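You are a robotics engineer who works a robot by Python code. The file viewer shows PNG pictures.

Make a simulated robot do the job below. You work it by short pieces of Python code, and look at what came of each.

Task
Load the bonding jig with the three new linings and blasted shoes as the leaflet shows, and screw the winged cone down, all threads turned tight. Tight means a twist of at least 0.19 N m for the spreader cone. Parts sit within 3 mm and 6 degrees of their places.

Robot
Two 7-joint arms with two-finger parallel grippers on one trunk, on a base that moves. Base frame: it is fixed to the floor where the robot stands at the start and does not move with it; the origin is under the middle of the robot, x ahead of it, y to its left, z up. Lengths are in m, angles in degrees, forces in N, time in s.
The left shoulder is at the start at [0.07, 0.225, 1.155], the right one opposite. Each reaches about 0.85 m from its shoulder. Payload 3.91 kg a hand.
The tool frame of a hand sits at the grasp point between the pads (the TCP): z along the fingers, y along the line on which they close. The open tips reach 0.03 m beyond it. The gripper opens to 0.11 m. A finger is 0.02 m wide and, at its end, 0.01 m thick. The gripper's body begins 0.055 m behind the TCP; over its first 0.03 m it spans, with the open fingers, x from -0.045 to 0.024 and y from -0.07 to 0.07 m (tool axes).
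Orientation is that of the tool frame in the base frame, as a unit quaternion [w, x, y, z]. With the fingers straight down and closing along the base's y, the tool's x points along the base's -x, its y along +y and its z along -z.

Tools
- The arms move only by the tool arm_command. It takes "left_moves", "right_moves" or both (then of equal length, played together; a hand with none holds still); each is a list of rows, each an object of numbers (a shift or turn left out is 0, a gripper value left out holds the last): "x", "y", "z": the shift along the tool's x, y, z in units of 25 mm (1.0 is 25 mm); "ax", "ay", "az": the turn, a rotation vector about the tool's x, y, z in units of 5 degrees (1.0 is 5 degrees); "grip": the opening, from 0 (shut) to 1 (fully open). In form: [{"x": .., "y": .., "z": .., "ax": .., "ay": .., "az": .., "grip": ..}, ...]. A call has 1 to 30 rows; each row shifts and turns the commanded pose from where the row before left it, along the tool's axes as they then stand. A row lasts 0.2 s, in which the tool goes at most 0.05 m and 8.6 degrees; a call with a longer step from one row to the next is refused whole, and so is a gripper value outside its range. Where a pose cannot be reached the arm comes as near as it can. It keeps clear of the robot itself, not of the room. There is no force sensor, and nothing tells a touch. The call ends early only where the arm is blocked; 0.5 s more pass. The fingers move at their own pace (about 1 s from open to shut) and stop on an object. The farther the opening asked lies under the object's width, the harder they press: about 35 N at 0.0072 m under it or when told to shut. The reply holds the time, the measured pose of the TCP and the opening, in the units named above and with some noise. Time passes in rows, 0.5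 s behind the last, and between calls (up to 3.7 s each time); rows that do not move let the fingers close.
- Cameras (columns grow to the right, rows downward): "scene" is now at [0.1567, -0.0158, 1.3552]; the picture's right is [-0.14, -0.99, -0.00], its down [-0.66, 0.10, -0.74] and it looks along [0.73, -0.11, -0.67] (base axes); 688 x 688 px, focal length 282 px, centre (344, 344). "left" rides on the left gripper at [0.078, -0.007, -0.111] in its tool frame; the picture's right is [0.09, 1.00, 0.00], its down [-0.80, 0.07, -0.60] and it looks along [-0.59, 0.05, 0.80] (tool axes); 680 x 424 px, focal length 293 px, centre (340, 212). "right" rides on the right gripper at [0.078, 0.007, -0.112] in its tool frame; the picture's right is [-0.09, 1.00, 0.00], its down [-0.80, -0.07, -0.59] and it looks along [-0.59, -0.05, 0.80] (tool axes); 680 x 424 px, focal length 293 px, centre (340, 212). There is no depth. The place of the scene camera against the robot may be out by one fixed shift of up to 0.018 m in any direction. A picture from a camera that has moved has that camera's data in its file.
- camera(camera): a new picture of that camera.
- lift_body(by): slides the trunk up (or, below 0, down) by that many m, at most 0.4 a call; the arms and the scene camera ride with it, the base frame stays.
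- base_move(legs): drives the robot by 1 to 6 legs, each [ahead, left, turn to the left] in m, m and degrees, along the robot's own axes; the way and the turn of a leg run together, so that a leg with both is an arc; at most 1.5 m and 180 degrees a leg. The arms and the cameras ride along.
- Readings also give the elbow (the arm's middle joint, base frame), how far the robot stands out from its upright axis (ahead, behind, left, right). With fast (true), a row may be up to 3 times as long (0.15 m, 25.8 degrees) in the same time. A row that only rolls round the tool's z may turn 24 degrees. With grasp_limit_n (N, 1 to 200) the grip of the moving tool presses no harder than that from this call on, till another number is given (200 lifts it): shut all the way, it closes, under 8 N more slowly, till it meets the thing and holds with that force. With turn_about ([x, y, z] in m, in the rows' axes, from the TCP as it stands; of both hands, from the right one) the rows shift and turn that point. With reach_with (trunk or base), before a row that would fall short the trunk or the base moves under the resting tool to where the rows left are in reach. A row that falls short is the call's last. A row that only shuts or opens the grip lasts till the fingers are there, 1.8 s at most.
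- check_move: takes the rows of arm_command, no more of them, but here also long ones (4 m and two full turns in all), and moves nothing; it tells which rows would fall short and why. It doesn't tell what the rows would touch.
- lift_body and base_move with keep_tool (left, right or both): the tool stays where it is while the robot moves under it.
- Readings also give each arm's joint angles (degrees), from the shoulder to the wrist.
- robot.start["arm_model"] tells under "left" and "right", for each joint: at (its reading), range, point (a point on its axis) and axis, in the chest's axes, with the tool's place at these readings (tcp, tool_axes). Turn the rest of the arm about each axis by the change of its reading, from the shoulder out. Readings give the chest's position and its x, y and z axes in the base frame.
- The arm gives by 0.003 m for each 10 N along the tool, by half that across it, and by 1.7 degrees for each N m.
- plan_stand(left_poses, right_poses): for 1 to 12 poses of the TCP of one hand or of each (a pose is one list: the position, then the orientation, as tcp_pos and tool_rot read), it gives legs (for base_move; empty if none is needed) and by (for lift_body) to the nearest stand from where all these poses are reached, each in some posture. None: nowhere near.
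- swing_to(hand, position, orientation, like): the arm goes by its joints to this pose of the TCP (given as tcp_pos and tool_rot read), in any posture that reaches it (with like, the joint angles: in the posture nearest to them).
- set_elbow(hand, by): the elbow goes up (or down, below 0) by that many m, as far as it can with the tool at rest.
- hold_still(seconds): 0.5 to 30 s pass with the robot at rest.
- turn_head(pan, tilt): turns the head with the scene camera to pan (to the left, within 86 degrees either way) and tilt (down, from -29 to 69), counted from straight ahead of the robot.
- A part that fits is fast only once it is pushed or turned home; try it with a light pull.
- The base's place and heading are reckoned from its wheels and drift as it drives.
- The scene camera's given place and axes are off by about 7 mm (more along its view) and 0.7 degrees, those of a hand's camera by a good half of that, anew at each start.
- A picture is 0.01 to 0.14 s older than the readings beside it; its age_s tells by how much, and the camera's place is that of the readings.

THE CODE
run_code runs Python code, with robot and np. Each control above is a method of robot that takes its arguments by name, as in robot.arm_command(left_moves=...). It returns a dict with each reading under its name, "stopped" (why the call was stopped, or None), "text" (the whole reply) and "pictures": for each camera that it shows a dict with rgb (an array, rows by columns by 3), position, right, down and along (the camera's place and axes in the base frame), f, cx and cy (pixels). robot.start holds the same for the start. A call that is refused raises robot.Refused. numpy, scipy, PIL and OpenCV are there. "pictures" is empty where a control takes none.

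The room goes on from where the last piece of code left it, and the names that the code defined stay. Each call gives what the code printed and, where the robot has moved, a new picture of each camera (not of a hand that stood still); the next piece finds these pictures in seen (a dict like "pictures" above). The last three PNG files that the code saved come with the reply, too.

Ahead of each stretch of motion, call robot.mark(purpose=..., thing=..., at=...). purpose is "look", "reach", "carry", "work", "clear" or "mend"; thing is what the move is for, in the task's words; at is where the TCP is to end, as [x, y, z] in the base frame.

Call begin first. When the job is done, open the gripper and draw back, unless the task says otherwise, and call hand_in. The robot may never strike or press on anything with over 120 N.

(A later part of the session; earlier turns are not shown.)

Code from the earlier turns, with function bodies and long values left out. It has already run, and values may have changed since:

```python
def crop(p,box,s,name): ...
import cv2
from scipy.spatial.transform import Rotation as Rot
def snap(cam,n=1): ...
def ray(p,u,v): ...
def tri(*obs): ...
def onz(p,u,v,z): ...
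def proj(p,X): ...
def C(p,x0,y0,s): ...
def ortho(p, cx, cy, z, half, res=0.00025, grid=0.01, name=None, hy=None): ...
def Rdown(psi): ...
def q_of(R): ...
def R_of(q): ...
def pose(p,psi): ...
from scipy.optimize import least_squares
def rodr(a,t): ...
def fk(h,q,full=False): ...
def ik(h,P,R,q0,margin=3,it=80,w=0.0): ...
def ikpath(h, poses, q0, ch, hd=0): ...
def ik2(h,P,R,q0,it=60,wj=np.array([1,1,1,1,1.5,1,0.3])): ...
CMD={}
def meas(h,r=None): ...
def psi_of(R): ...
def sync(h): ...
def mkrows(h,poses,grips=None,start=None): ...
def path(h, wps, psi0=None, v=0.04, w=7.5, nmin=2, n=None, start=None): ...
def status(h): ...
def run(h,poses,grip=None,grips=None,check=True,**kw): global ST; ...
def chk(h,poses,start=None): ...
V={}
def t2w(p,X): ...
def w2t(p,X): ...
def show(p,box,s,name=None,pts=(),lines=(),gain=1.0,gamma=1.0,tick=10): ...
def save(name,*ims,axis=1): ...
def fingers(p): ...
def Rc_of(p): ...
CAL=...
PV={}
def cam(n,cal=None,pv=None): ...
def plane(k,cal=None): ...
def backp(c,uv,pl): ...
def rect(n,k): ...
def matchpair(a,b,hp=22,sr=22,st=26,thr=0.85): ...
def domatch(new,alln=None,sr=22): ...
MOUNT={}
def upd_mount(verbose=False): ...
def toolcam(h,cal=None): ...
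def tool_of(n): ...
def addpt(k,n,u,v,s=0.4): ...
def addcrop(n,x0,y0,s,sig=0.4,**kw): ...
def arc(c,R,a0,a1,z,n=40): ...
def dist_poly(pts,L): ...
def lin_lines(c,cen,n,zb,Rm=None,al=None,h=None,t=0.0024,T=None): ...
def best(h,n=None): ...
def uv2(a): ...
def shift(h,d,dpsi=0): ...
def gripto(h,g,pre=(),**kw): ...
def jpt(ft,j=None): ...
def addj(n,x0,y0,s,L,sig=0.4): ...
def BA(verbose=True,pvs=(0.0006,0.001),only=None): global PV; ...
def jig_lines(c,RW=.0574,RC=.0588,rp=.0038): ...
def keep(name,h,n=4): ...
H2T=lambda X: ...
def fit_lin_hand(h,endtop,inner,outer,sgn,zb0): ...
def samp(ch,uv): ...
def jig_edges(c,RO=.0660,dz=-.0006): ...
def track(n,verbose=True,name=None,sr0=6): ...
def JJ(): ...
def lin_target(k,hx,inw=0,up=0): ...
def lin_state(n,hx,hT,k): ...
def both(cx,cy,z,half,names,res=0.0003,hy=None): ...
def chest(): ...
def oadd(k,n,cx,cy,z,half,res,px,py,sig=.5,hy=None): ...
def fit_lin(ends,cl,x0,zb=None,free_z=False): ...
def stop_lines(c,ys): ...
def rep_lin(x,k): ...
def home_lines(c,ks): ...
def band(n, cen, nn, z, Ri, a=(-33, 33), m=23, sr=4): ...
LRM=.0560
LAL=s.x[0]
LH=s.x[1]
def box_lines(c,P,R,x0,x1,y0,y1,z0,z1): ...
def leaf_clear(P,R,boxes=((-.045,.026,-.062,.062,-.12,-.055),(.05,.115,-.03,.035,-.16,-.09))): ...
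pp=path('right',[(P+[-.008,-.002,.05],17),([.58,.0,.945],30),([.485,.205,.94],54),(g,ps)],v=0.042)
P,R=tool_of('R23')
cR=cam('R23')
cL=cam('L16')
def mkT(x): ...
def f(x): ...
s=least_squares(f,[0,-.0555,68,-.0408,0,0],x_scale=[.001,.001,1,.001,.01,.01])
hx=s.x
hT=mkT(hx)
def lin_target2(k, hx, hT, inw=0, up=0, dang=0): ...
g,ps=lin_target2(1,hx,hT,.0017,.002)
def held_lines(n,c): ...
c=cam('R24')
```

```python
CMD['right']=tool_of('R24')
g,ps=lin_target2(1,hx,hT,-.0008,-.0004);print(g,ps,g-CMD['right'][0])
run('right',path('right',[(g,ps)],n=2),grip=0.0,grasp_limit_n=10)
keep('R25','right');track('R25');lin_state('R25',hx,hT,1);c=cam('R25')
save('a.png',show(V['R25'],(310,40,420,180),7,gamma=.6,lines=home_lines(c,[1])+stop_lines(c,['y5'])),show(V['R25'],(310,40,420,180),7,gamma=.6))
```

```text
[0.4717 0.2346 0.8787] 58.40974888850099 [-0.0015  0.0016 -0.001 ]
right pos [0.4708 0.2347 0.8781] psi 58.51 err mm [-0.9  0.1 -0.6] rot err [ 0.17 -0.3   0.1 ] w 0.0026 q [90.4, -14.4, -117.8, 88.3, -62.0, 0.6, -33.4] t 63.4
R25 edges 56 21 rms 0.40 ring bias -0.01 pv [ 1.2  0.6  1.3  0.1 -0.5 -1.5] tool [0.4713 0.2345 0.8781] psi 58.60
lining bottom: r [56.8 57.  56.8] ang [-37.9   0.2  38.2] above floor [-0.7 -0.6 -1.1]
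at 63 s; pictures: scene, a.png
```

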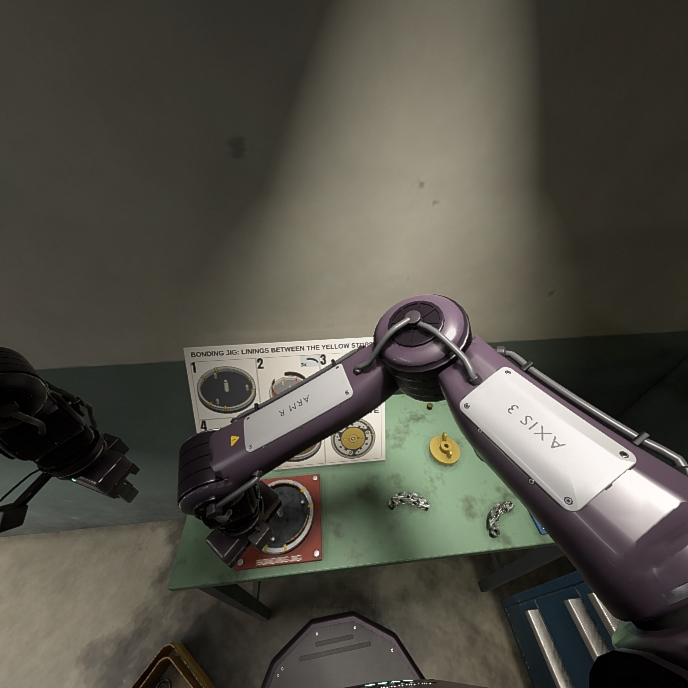

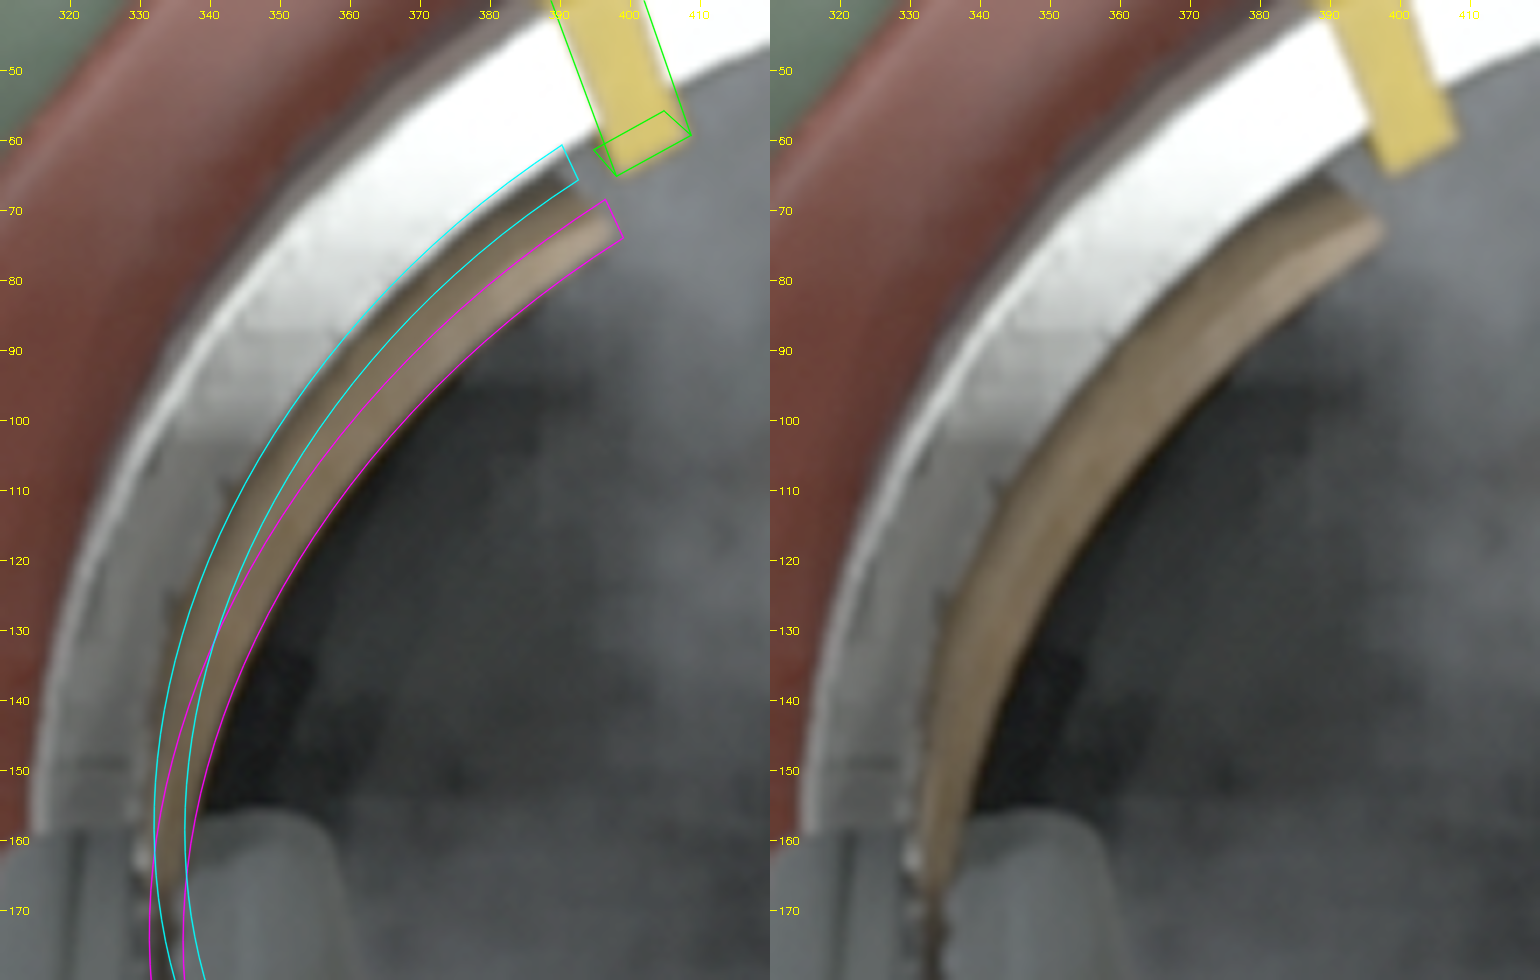

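```python
robot.mark(purpose='clear',thing='third new lining',at=[0.4713,0.2345,0.91])
gripto('right',0.12,grasp_limit_n=5)
keep('R26','right');track('R26');c=cam('R26')
save('a.png',show(V['R26'],(305,40,420,230),6,gamma=.6,lines=home_lines(c,[1])+stop_lines(c,['y5','y4'])),show(V['R26'],(305,40,420,230),6,gamma=.6))
def leafrect(n,a,b,half,res):
    O,e1,e2=plane('F');N=int(2*half/res);A,B=np.meshgrid(a+half-(np.arange(N)+.5)*res,b+half-(np.arange(N)+.5)*res,indexing='ij')
    uv=proj(cam(n),O+A[...,None]*e1+B[...,None]*e2).astype(np.float32);return cv2.remap(V[n]['rgb'],uv[...,0]-.5,uv[...,1]-.5,cv2.INTER_CUBIC)
O,e1,e2=plane('F');X=backp(cam('L3'),np.array([[493.5,263]]),plane('F'))[0]-O;LA,LB=X@e1,X@e2;print(LA,LB)
save('b.png',leafrect('L3',LA,LB,.062,.00015),leafrect('L0',LA,LB,.062,.00015))
save('c.png',show(V['R20'],(545,75,680,215),6,gamma=.7),show(V['L3'],(265,175,325,260),9,gamma=.7))
```

```text
right pos [0.4707 0.2348 0.8784] psi 58.51 err mm [-1.   0.2 -0.3] rot err [ 0.11 -0.2   0.1 ] w 0.0134 q [90.4, -14.4, -117.8, 88.3, -62.0, 0.7, -33.4] t 64.2
R26 edges 63 20 rms 0.38 ring bias 0.12 pv [ 1.1  0.6  1.6  0.1 -0.2 -1.5] tool [0.4712 0.2347 0.8787] psi 58.59
0.05622289703943145 -0.1399103159465021
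at 64 s; pictures: scene, right, a.png, b.png, c.png
```

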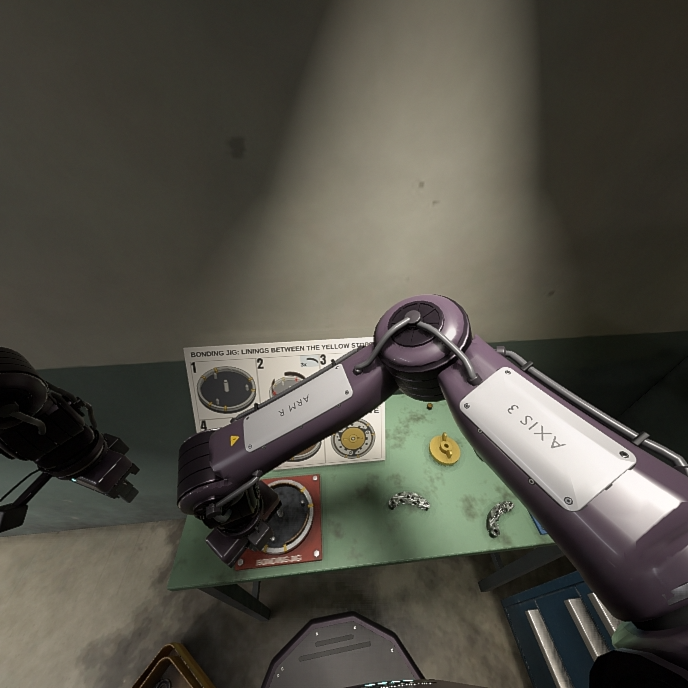

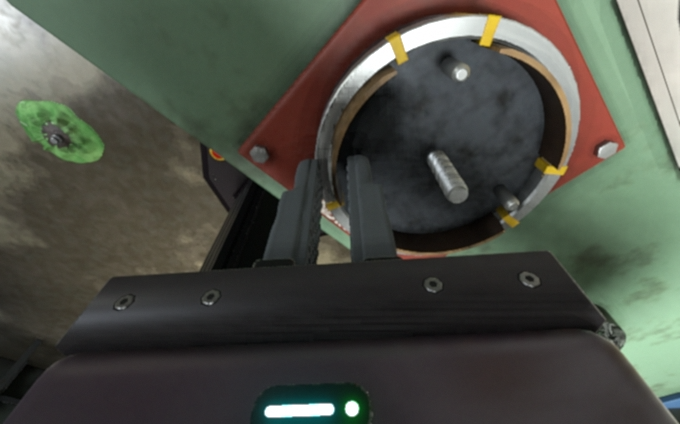

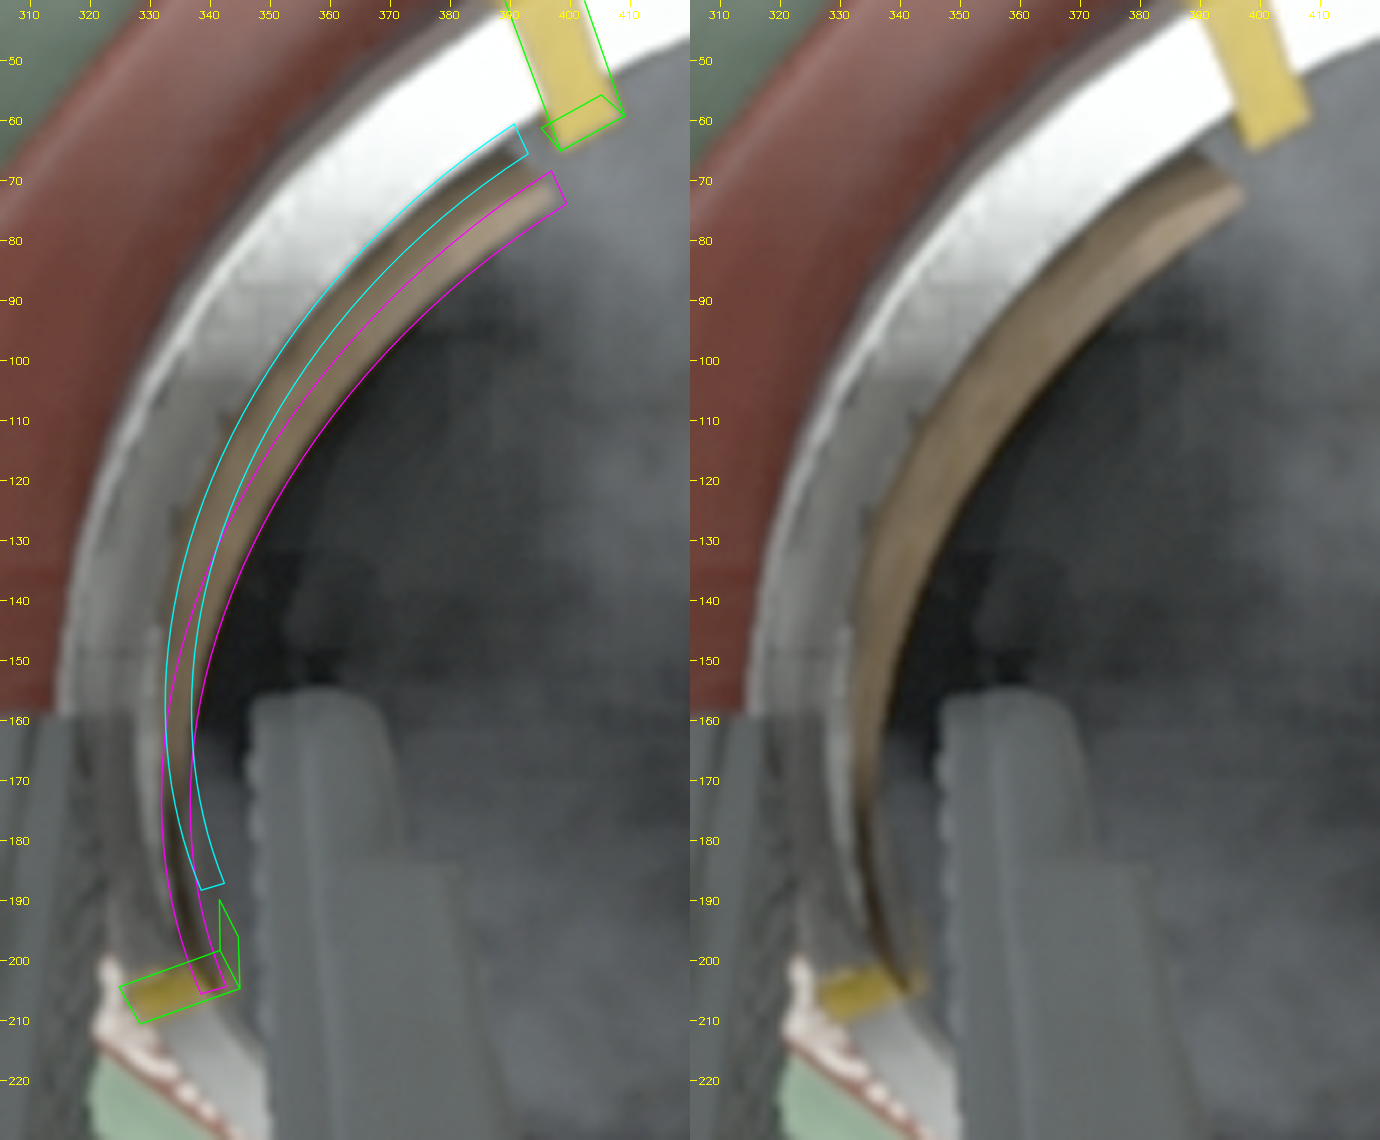

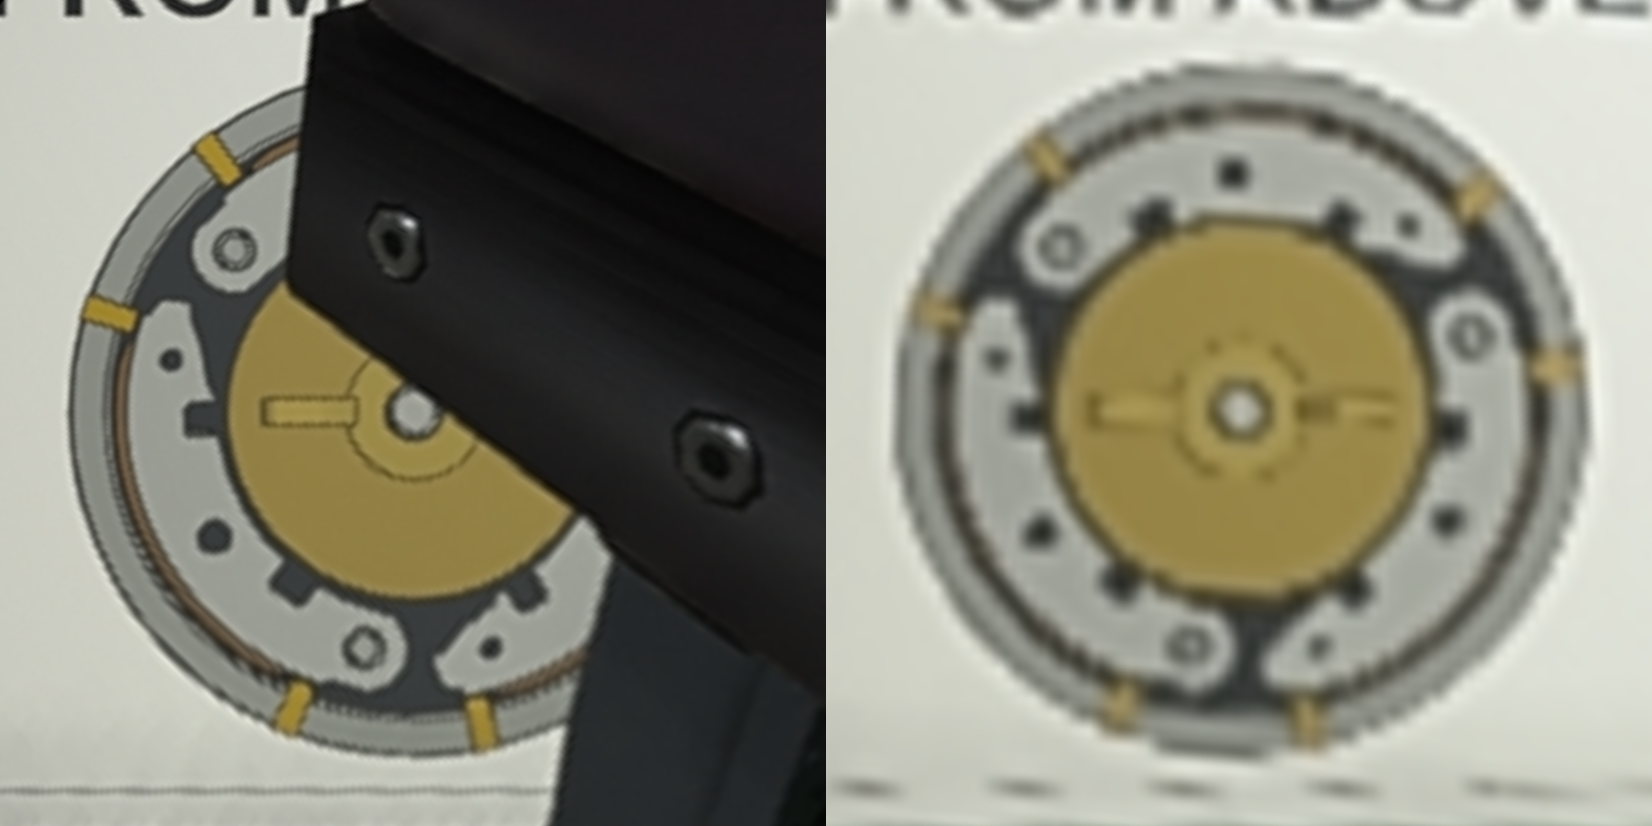

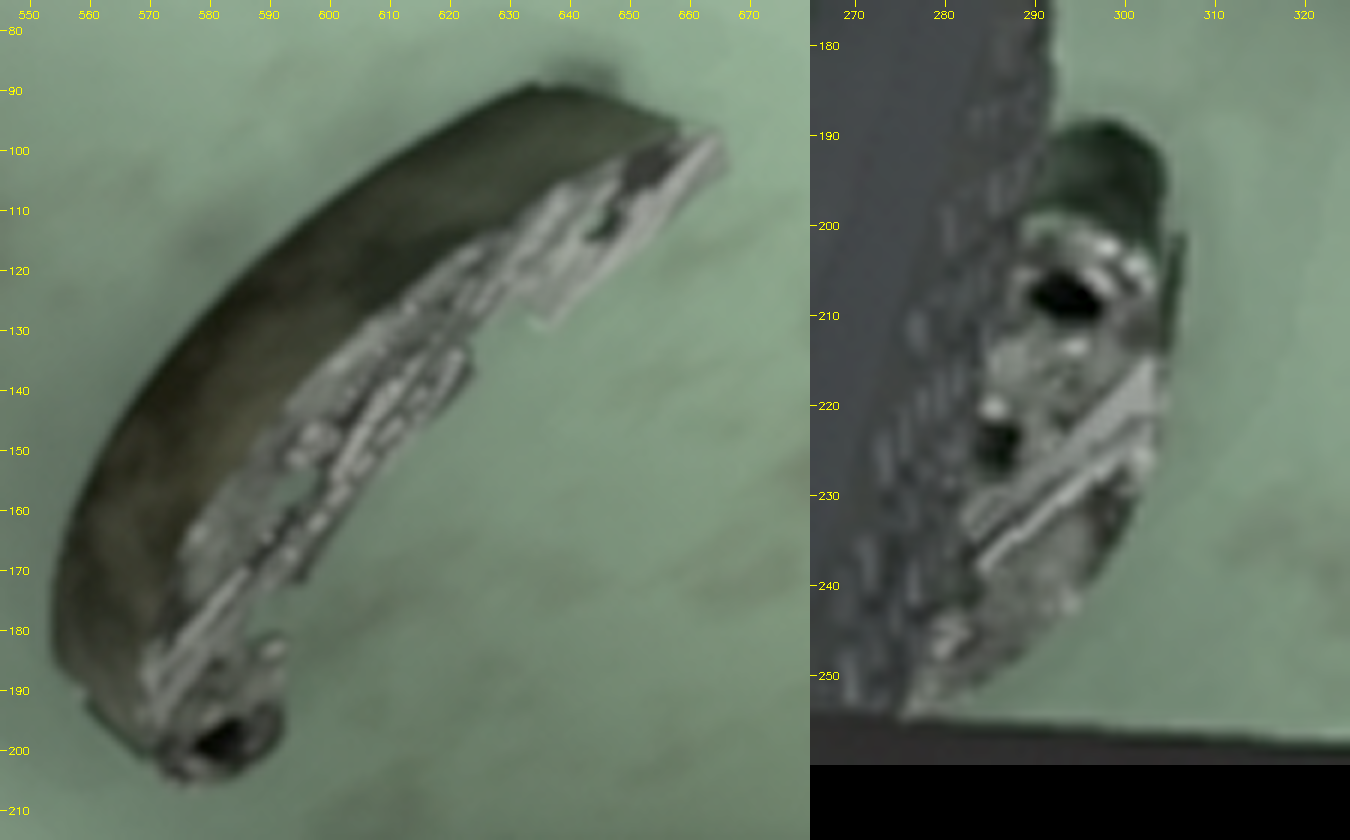

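```python
SC=0.0661/345
def lp(px,py):
    v=np.array([px-414,411-py])*SC;return rodr([0,0,1],np.radians(-205))[:2,:2]@v
PIV=0.0461*uv2(53.1);print(lp(364,648),PIV)
def a2(c,R,a0,a1,n=20): return arc(c,R,a0,a1,0,n)[:,:2]
SH=np.vstack([a2((0,0),.0546,-43.5,49.5,40),[lp(341,682)],a2(PIV,.0082,55,225,16),[lp(330,596),lp(317,587),lp(297,607),lp(271,586),lp(289,565)],a2((0,0),.0383,25,-18,18),[lp(187,435),lp(186,404),lp(213,402),lp(197,335),lp(186,301),lp(157,302),lp(152,322)]])
SH=np.vstack([SH,SH[:1]]);HOLES=[(PIV,.0042),(lp(214,537),.0032),(lp(171,359),.002)];SHH=0.021
def shoe3(x,z,pts):
    Z=rodr([0,0,1],np.radians(x[2]))[:2,:2];q=np.atleast_2d(pts)@Z.T+x[:2];return np.c_[q,np.full(len(q),z)]
def shoe_lines(c,x,zb,T=lambda X:X,H=None,bottom=True):
    H=H or SHH
    L=[proj(c,T(shoe3(x,zb+H,SH)))]+[proj(c,T(shoe3(x,zb+H,a2(p,r,0,360)))) for p,r in HOLES]
    if bottom:L+=[(proj(c,T(shoe3(x,zb,SH))),(0,255,255))]
    return L
ZT=CAL['zt'][0]
save('a.png',*both(.565,-.057,ZT+.021,.055,['L0','R1','S2'],res=0.00022))
save('b.png',*both(.55,-.24,ZT+.021,.055,['R2','R0','S2'],res=0.00022))
save('c.png',*both(.70,-.245,ZT+.021,.055,['R20','R1','S2'],res=0.00022))
```

```text
[0.0279 0.0371] [0.0277 0.0369]
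at 64 s; pictures: a.png, b.png, c.png
```

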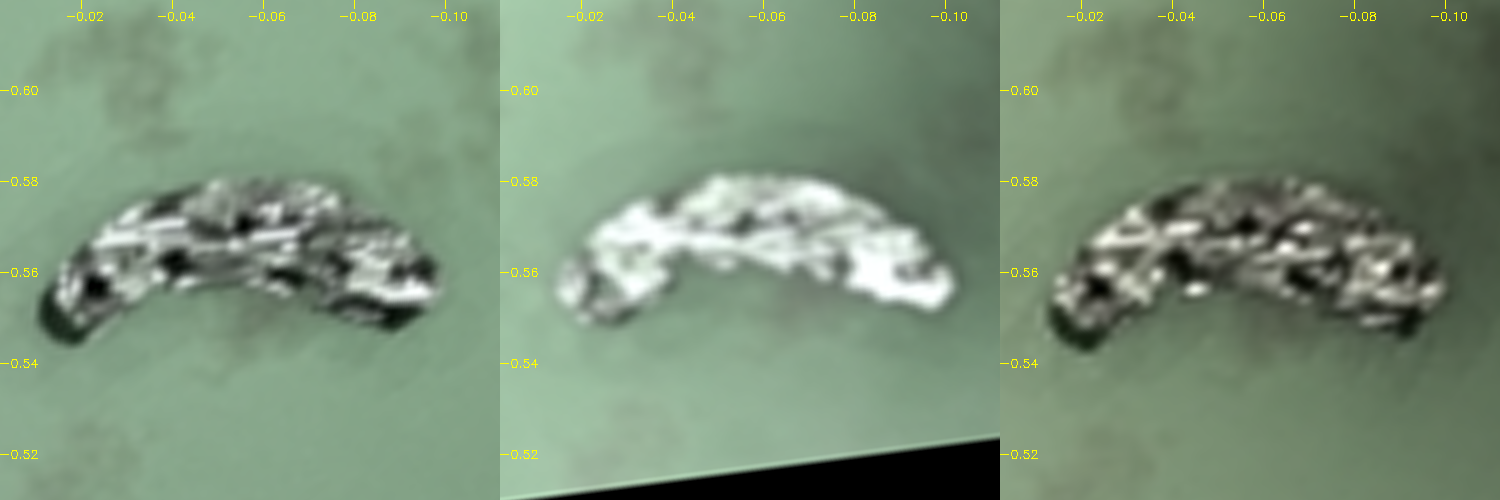

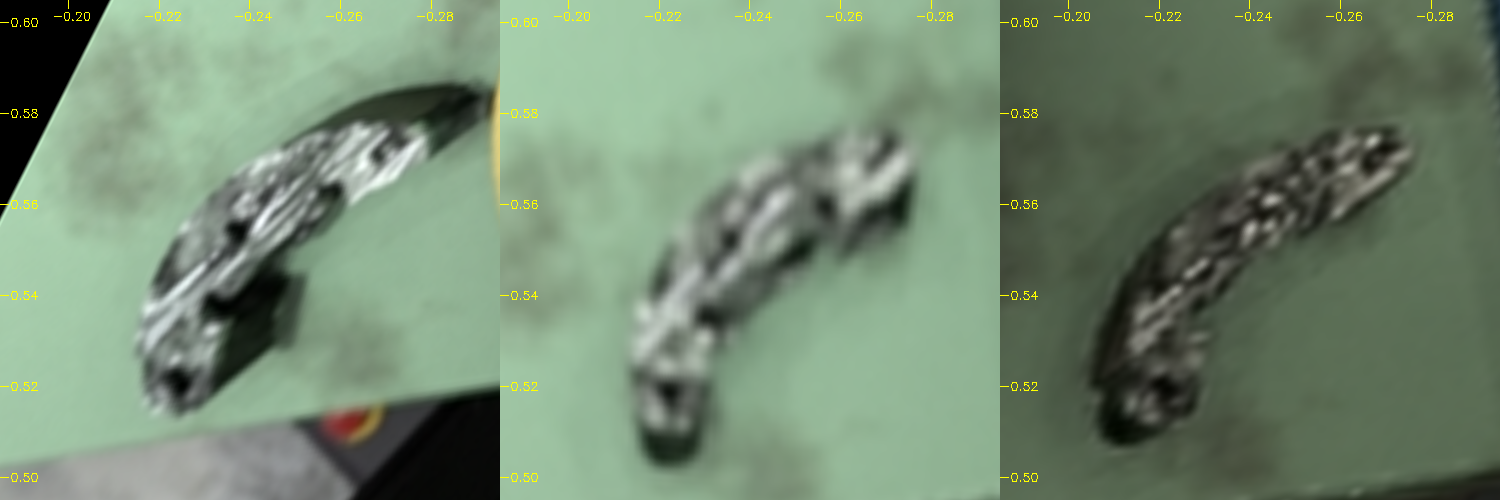

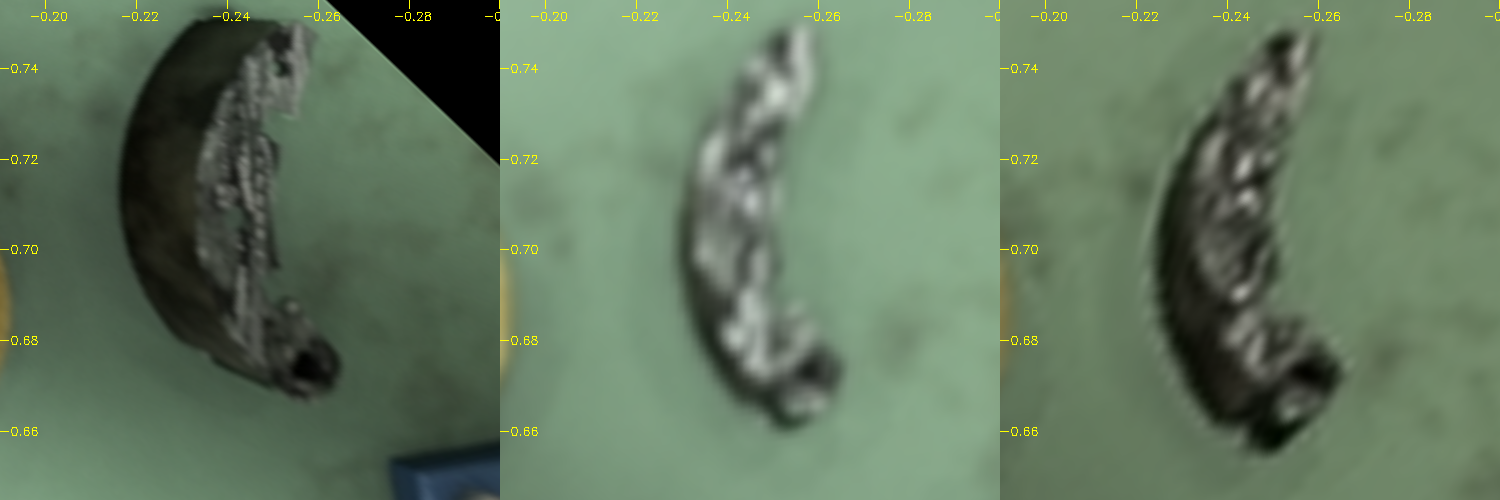

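```python
def shoe_from(piv,n):
    return np.r_[np.array(piv)-rodr([0,0,1],np.radians(n))[:2,:2]@PIV,n]
SA=shoe_from((.557,-.0235),-5.5);SB=shoe_from((.5205,-.223),40.6);SCc=shoe_from((.674,-.257),86)
GA=4.0;GR=.0458
def shoe_grasp(x,z): return np.r_[x[:2]+GR*uv2(x[2]+GA),z]
g=shoe_grasp(SA,.8632);print(SA,g)
robot.mark(purpose='reach',thing='first blasted shoe',at=[float(a) for a in g])
CMD['right']=tool_of('R26');P=CMD['right'][0]
pp=path('right',[(P+[0,0,.032],59),([.505,.13,.94],72),(g+[0,0,.045],SA[2]+GA+90)],v=0.04)
run('right',pp,grips=[None,None,0.42]+[None]*(len(pp)-3),grasp_limit_n=200)
keep('R27','right');c=cam('R27')
save('a.png',show(V['R27'],(280,60,390,210),7,gamma=.7,lines=shoe_lines(c,SA,ZT)),show(V['R27'],(280,60,390,210),7,gamma=.7))
```

```text
[ 0.5259 -0.0575 -5.5   ] [ 0.5717 -0.0587  0.8632]
right pos [ 0.5707 -0.0605  0.9059] psi 88.22 err mm [-1.  -1.8 -2.3] rot err [-0.16  0.33 -0.28] w 0.0464 q [99.2, 46.2, -124.9, 121.3, -62.4, -8.6, -94.9] t 66.7
at 67 s; pictures: scene, right, a.png
```

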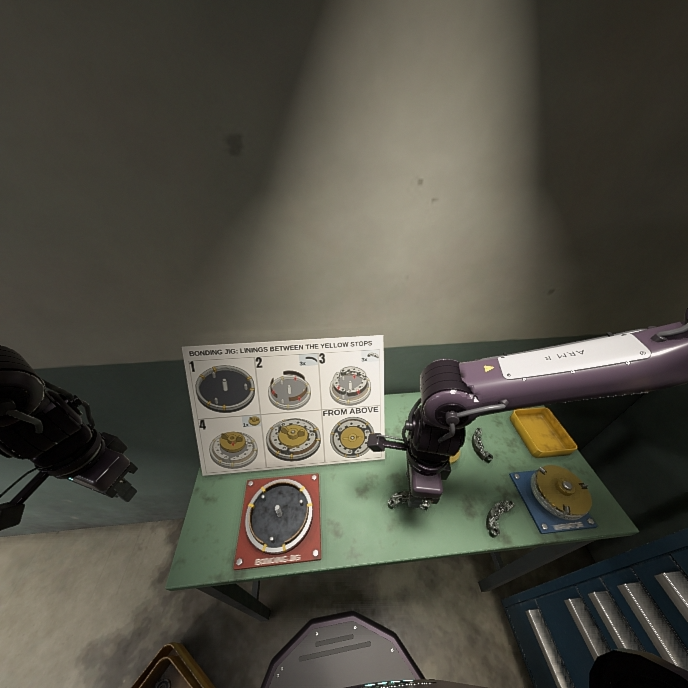

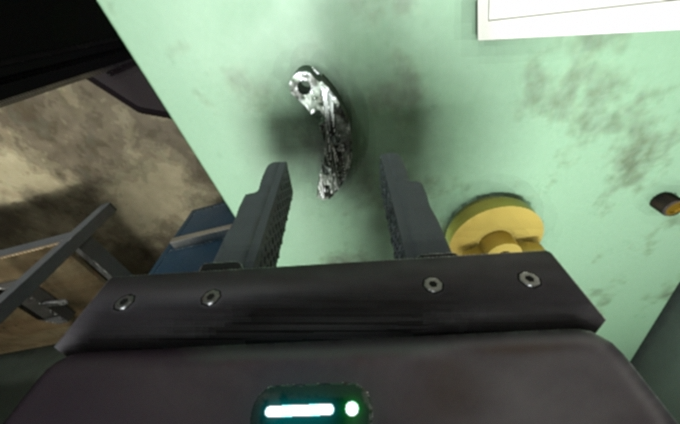

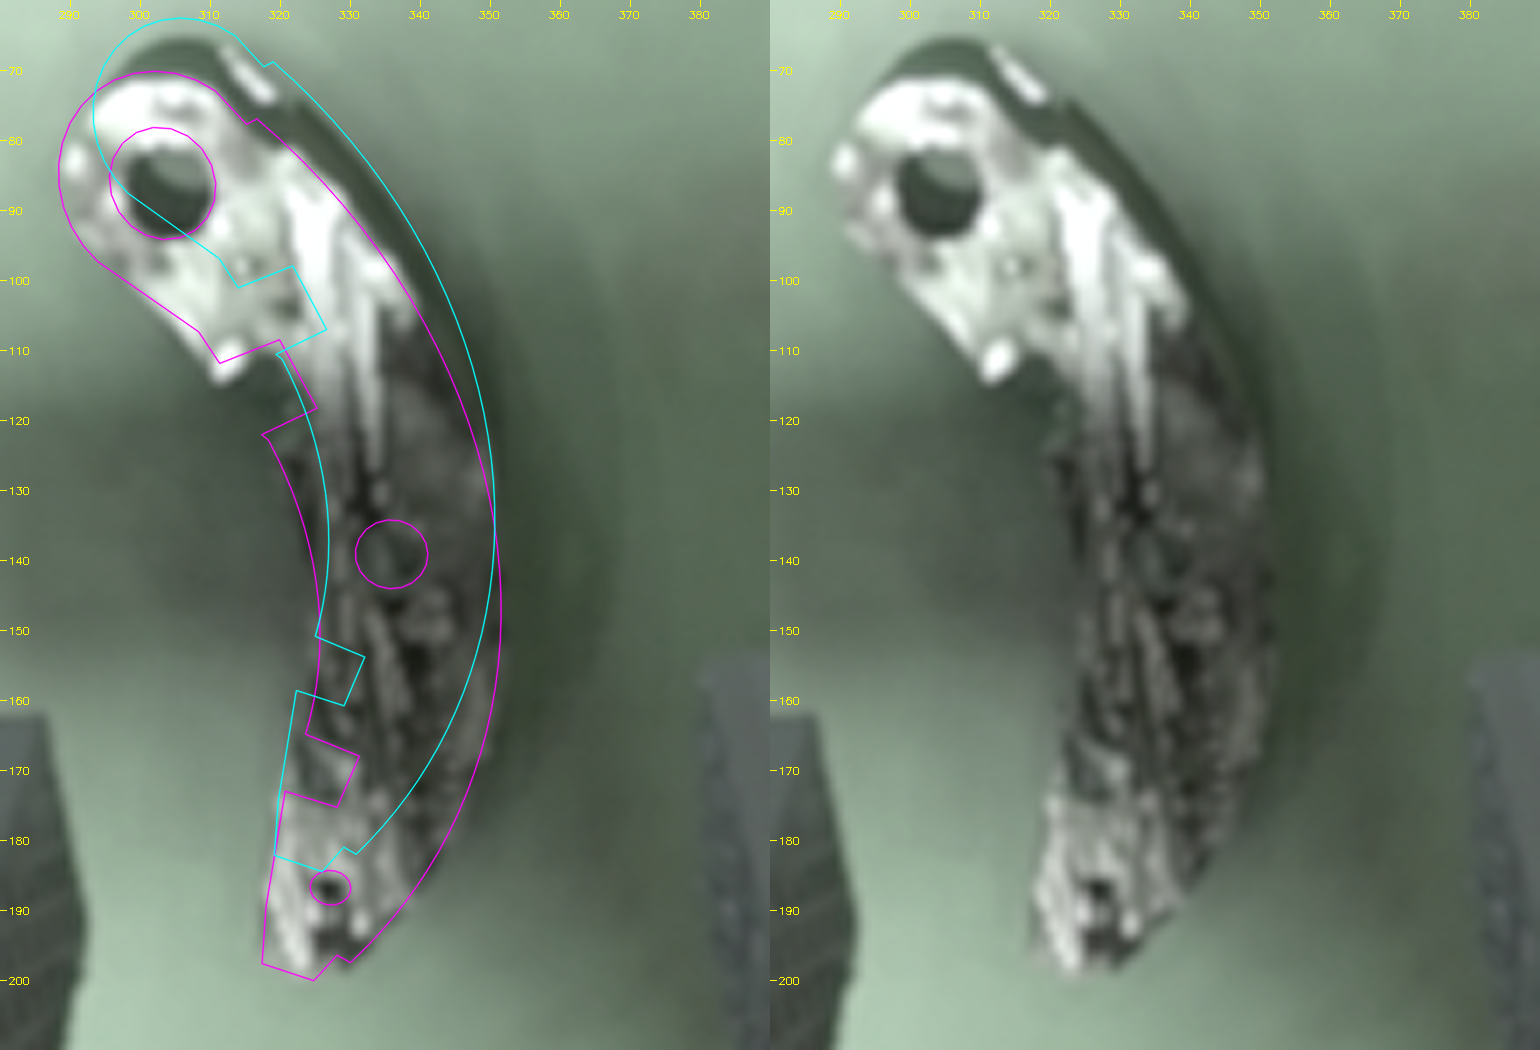

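```python
print('pivot A',tri((cam('R27'),304.3,87.3),(cam('L3'),293.3,208.2)))
save('a.png',show(V['R21'],(600,135,680,265),7,gamma=.6,lines=shoe_lines(cam('R21'),SCc,ZT)),show(V['R21'],(600,135,680,265),7,gamma=.6))
save('b.png',show(V['R20'],(545,75,680,215),6,gamma=.7,lines=shoe_lines(cam('R20'),SCc,ZT)),show(V['L5'],(235,210,285,260),12,gamma=.6,lines=shoe_lines(cam('L5'),SA,ZT)))
save('c.png',show(V['R2'],(42,112,142,200),8,gamma=.7,lines=shoe_lines(cam('R2'),SB,ZT)),show(V['R2'],(42,112,142,200),8,gamma=.7))
```

```text
pivot A (array([ 0.5573, -0.0245,  0.8362]), [np.float64(0.5), np.float64(0.5)])
at 67 s; pictures: a.png, b.png, c.png
```

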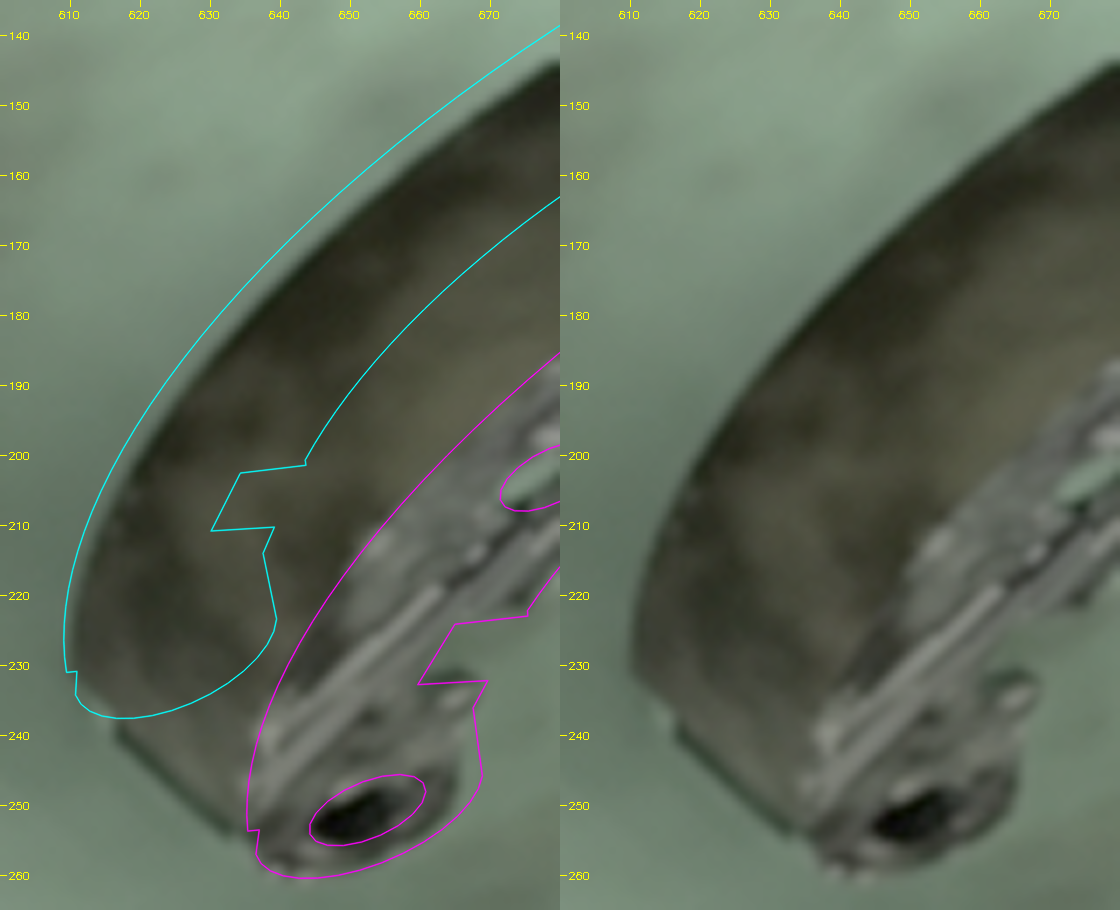

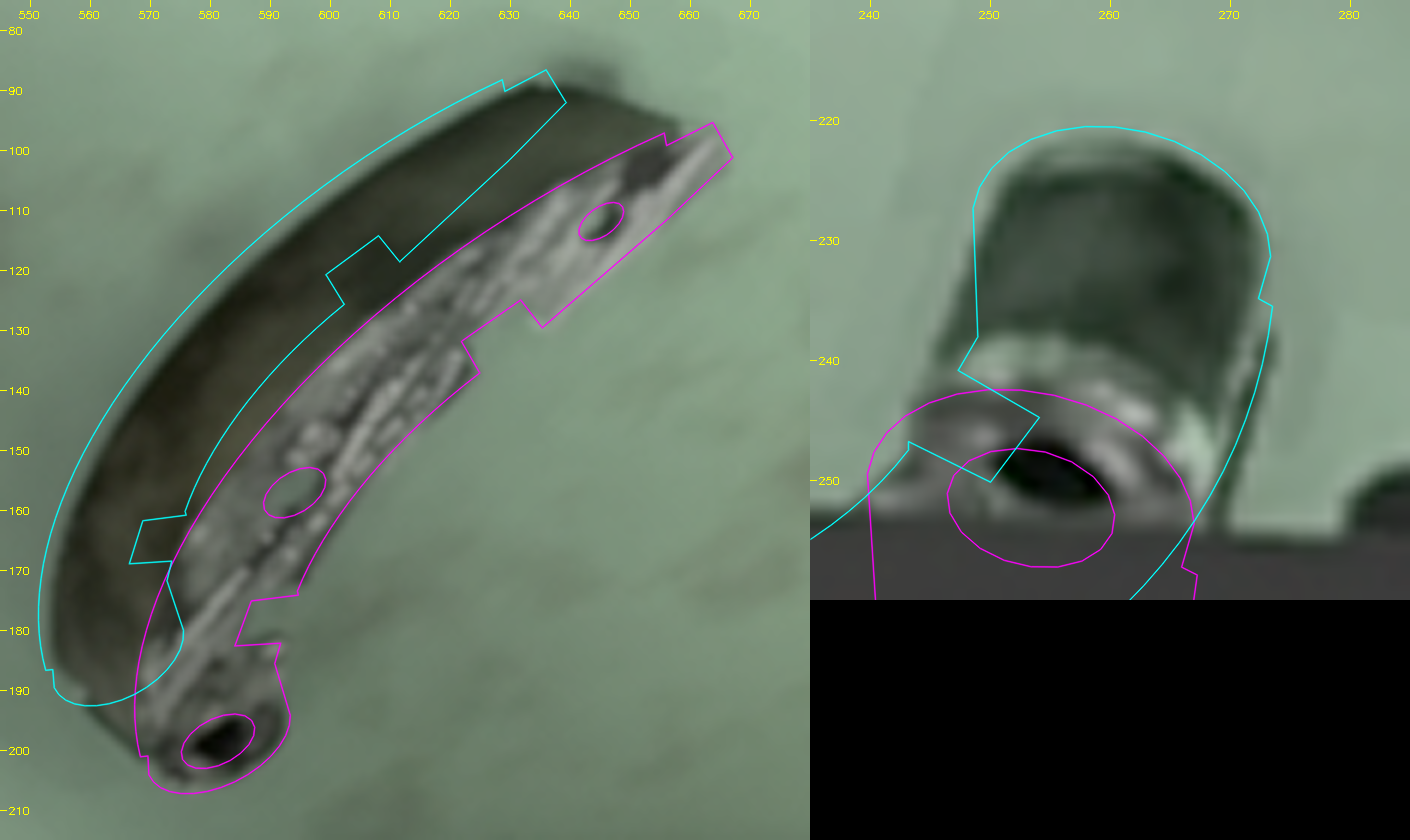

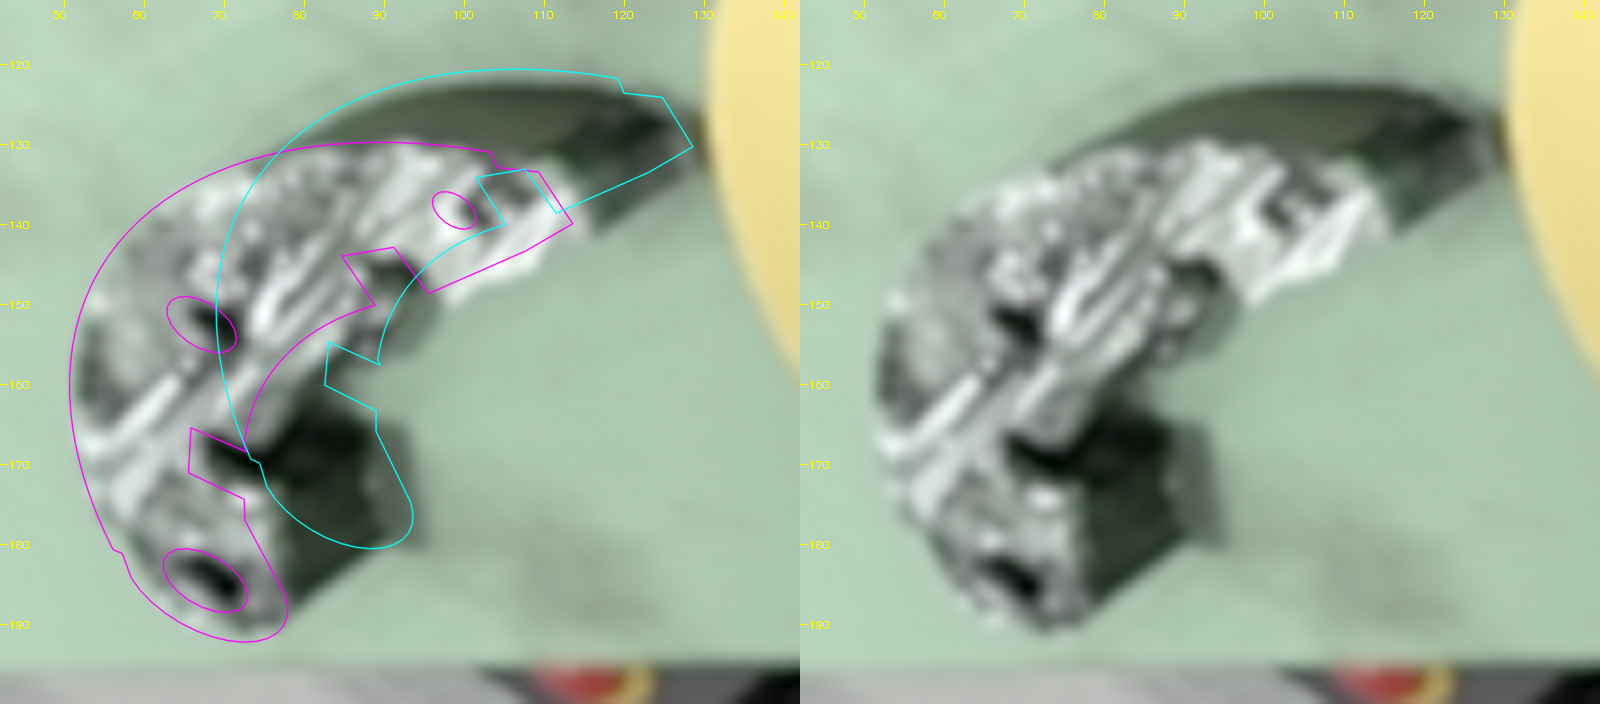

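```python
SHH=0.020;HS=HOLES[2][0];HM=HOLES[1][0]
def shoe_fit(c,pts,z,x0,T=lambda X:X):
    f=lambda x:np.concatenate([proj(c,T(shoe3(x,z,p)))[0]-uv for p,uv in pts])
    s=least_squares(f,x0,x_scale=[.001,.001,1]);print('shoe',s.x,s.fun.round(1));return s.x
PV['R27']=np.r_[(V['R27']['tcp'][0]+V['R27']['tcp'][1]@MOUNT['right'][0]-V['R27']['position'])/2,0,0,0]
SA=shoe_fit(cam('R27'),[(PIV,(304.2,87.2)),(HS,(327.2,186.9))],ZT+SHH,SA)
g=shoe_grasp(SA,ZT+SHH-.006+.03);print(g)
CMD['right']=tool_of('R27')
run('right',path('right',[(g,SA[2]+GA+90)],v=0.014),grip=0.27)
def keepp(n,h='right'):
    p=keep(n,h);PV[n]=np.r_[(p['tcp'][0]+p['tcp'][1]@MOUNT[h][0]-p['position'])/2,0,0,0];print(n,tool_of(n)[0],'psi %.2f'%psi_of(tool_of(n)[1]));return cam(n)
c=keepp('R28')
save('a.png',show(V['R28'],(265,70,385,255),6,gamma=.6,lines=shoe_lines(c,SA,ZT)),show(V['R28'],(265,70,385,255),6,gamma=.6))
```

```text
shoe [ 0.526  -0.0582 -5.8714] [-0. -0.  0.  0.]
[ 0.5718 -0.0597  0.8627]
right pos [ 0.5725 -0.0593  0.864 ] psi 88.22 err mm [0.7 0.4 1.3] rot err [ 0.24 -0.08  0.09] w 0.0294 q [93.4, 44.3, -126.8, 116.4, -57.3, -12.5, -98.2] t 67.9
R28 [ 0.5721 -0.0596  0.8642] psi 88.31
at 68 s; pictures: scene, right, a.png
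```

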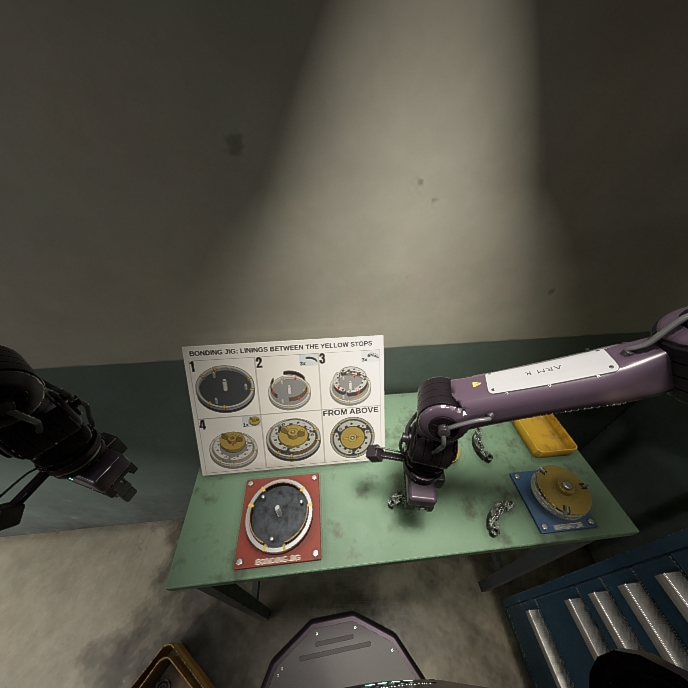

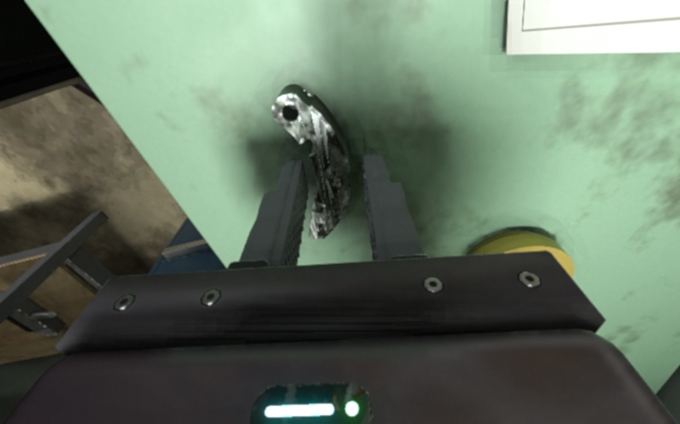

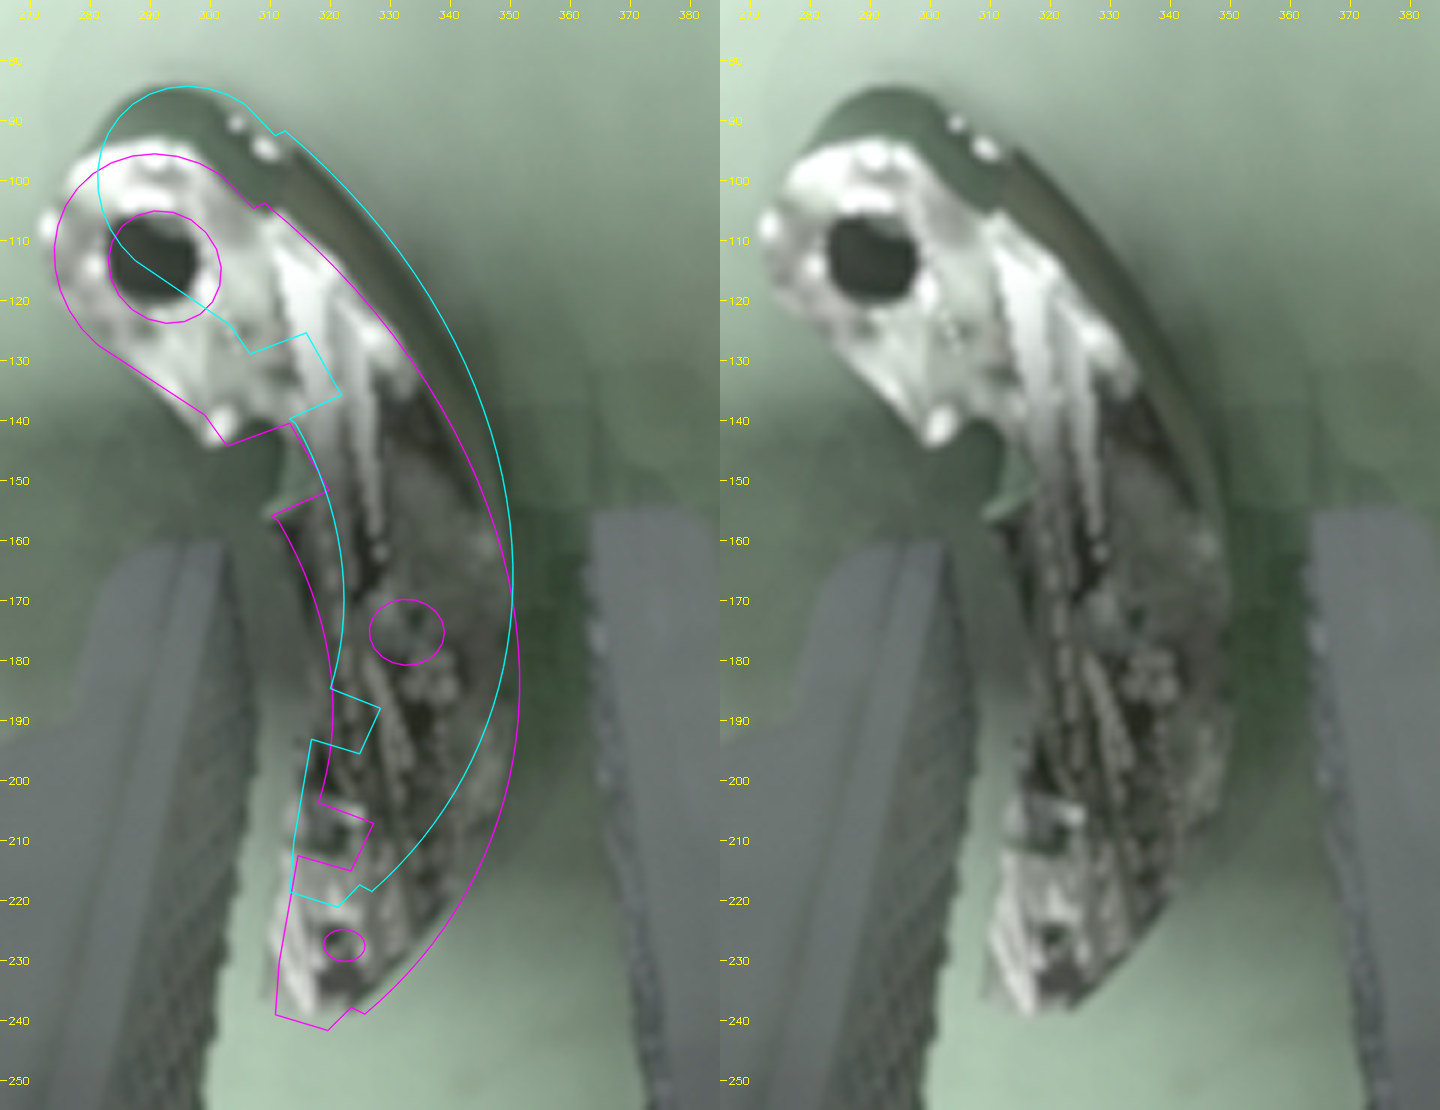

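```python
gripto('right',0.0,pre=[shift('right',[-.0005,0,-.0022]),shift('right',[-.0005,0,-.0022])],grasp_limit_n=35)
c=keepp('R29')
save('a.png',show(V['R29'],(265,70,385,255),6,gamma=.6,lines=shoe_lines(c,SA,ZT)),show(V['R29'],(265,70,385,255),6,gamma=.6))
```

```text
right pos [ 0.5716 -0.0596  0.8633] psi 88.06 err mm [0.3 0.1 2.8] rot err [ 0.16 -0.   -0.07] w 0.0176 q [93.1, 44.2, -126.8, 116.3, -57.0, -12.7, -98.2] t 69.7
R29 [ 0.5717 -0.0594  0.8625] psi 88.26
at 70 s; pictures: scene, right, a.png
```

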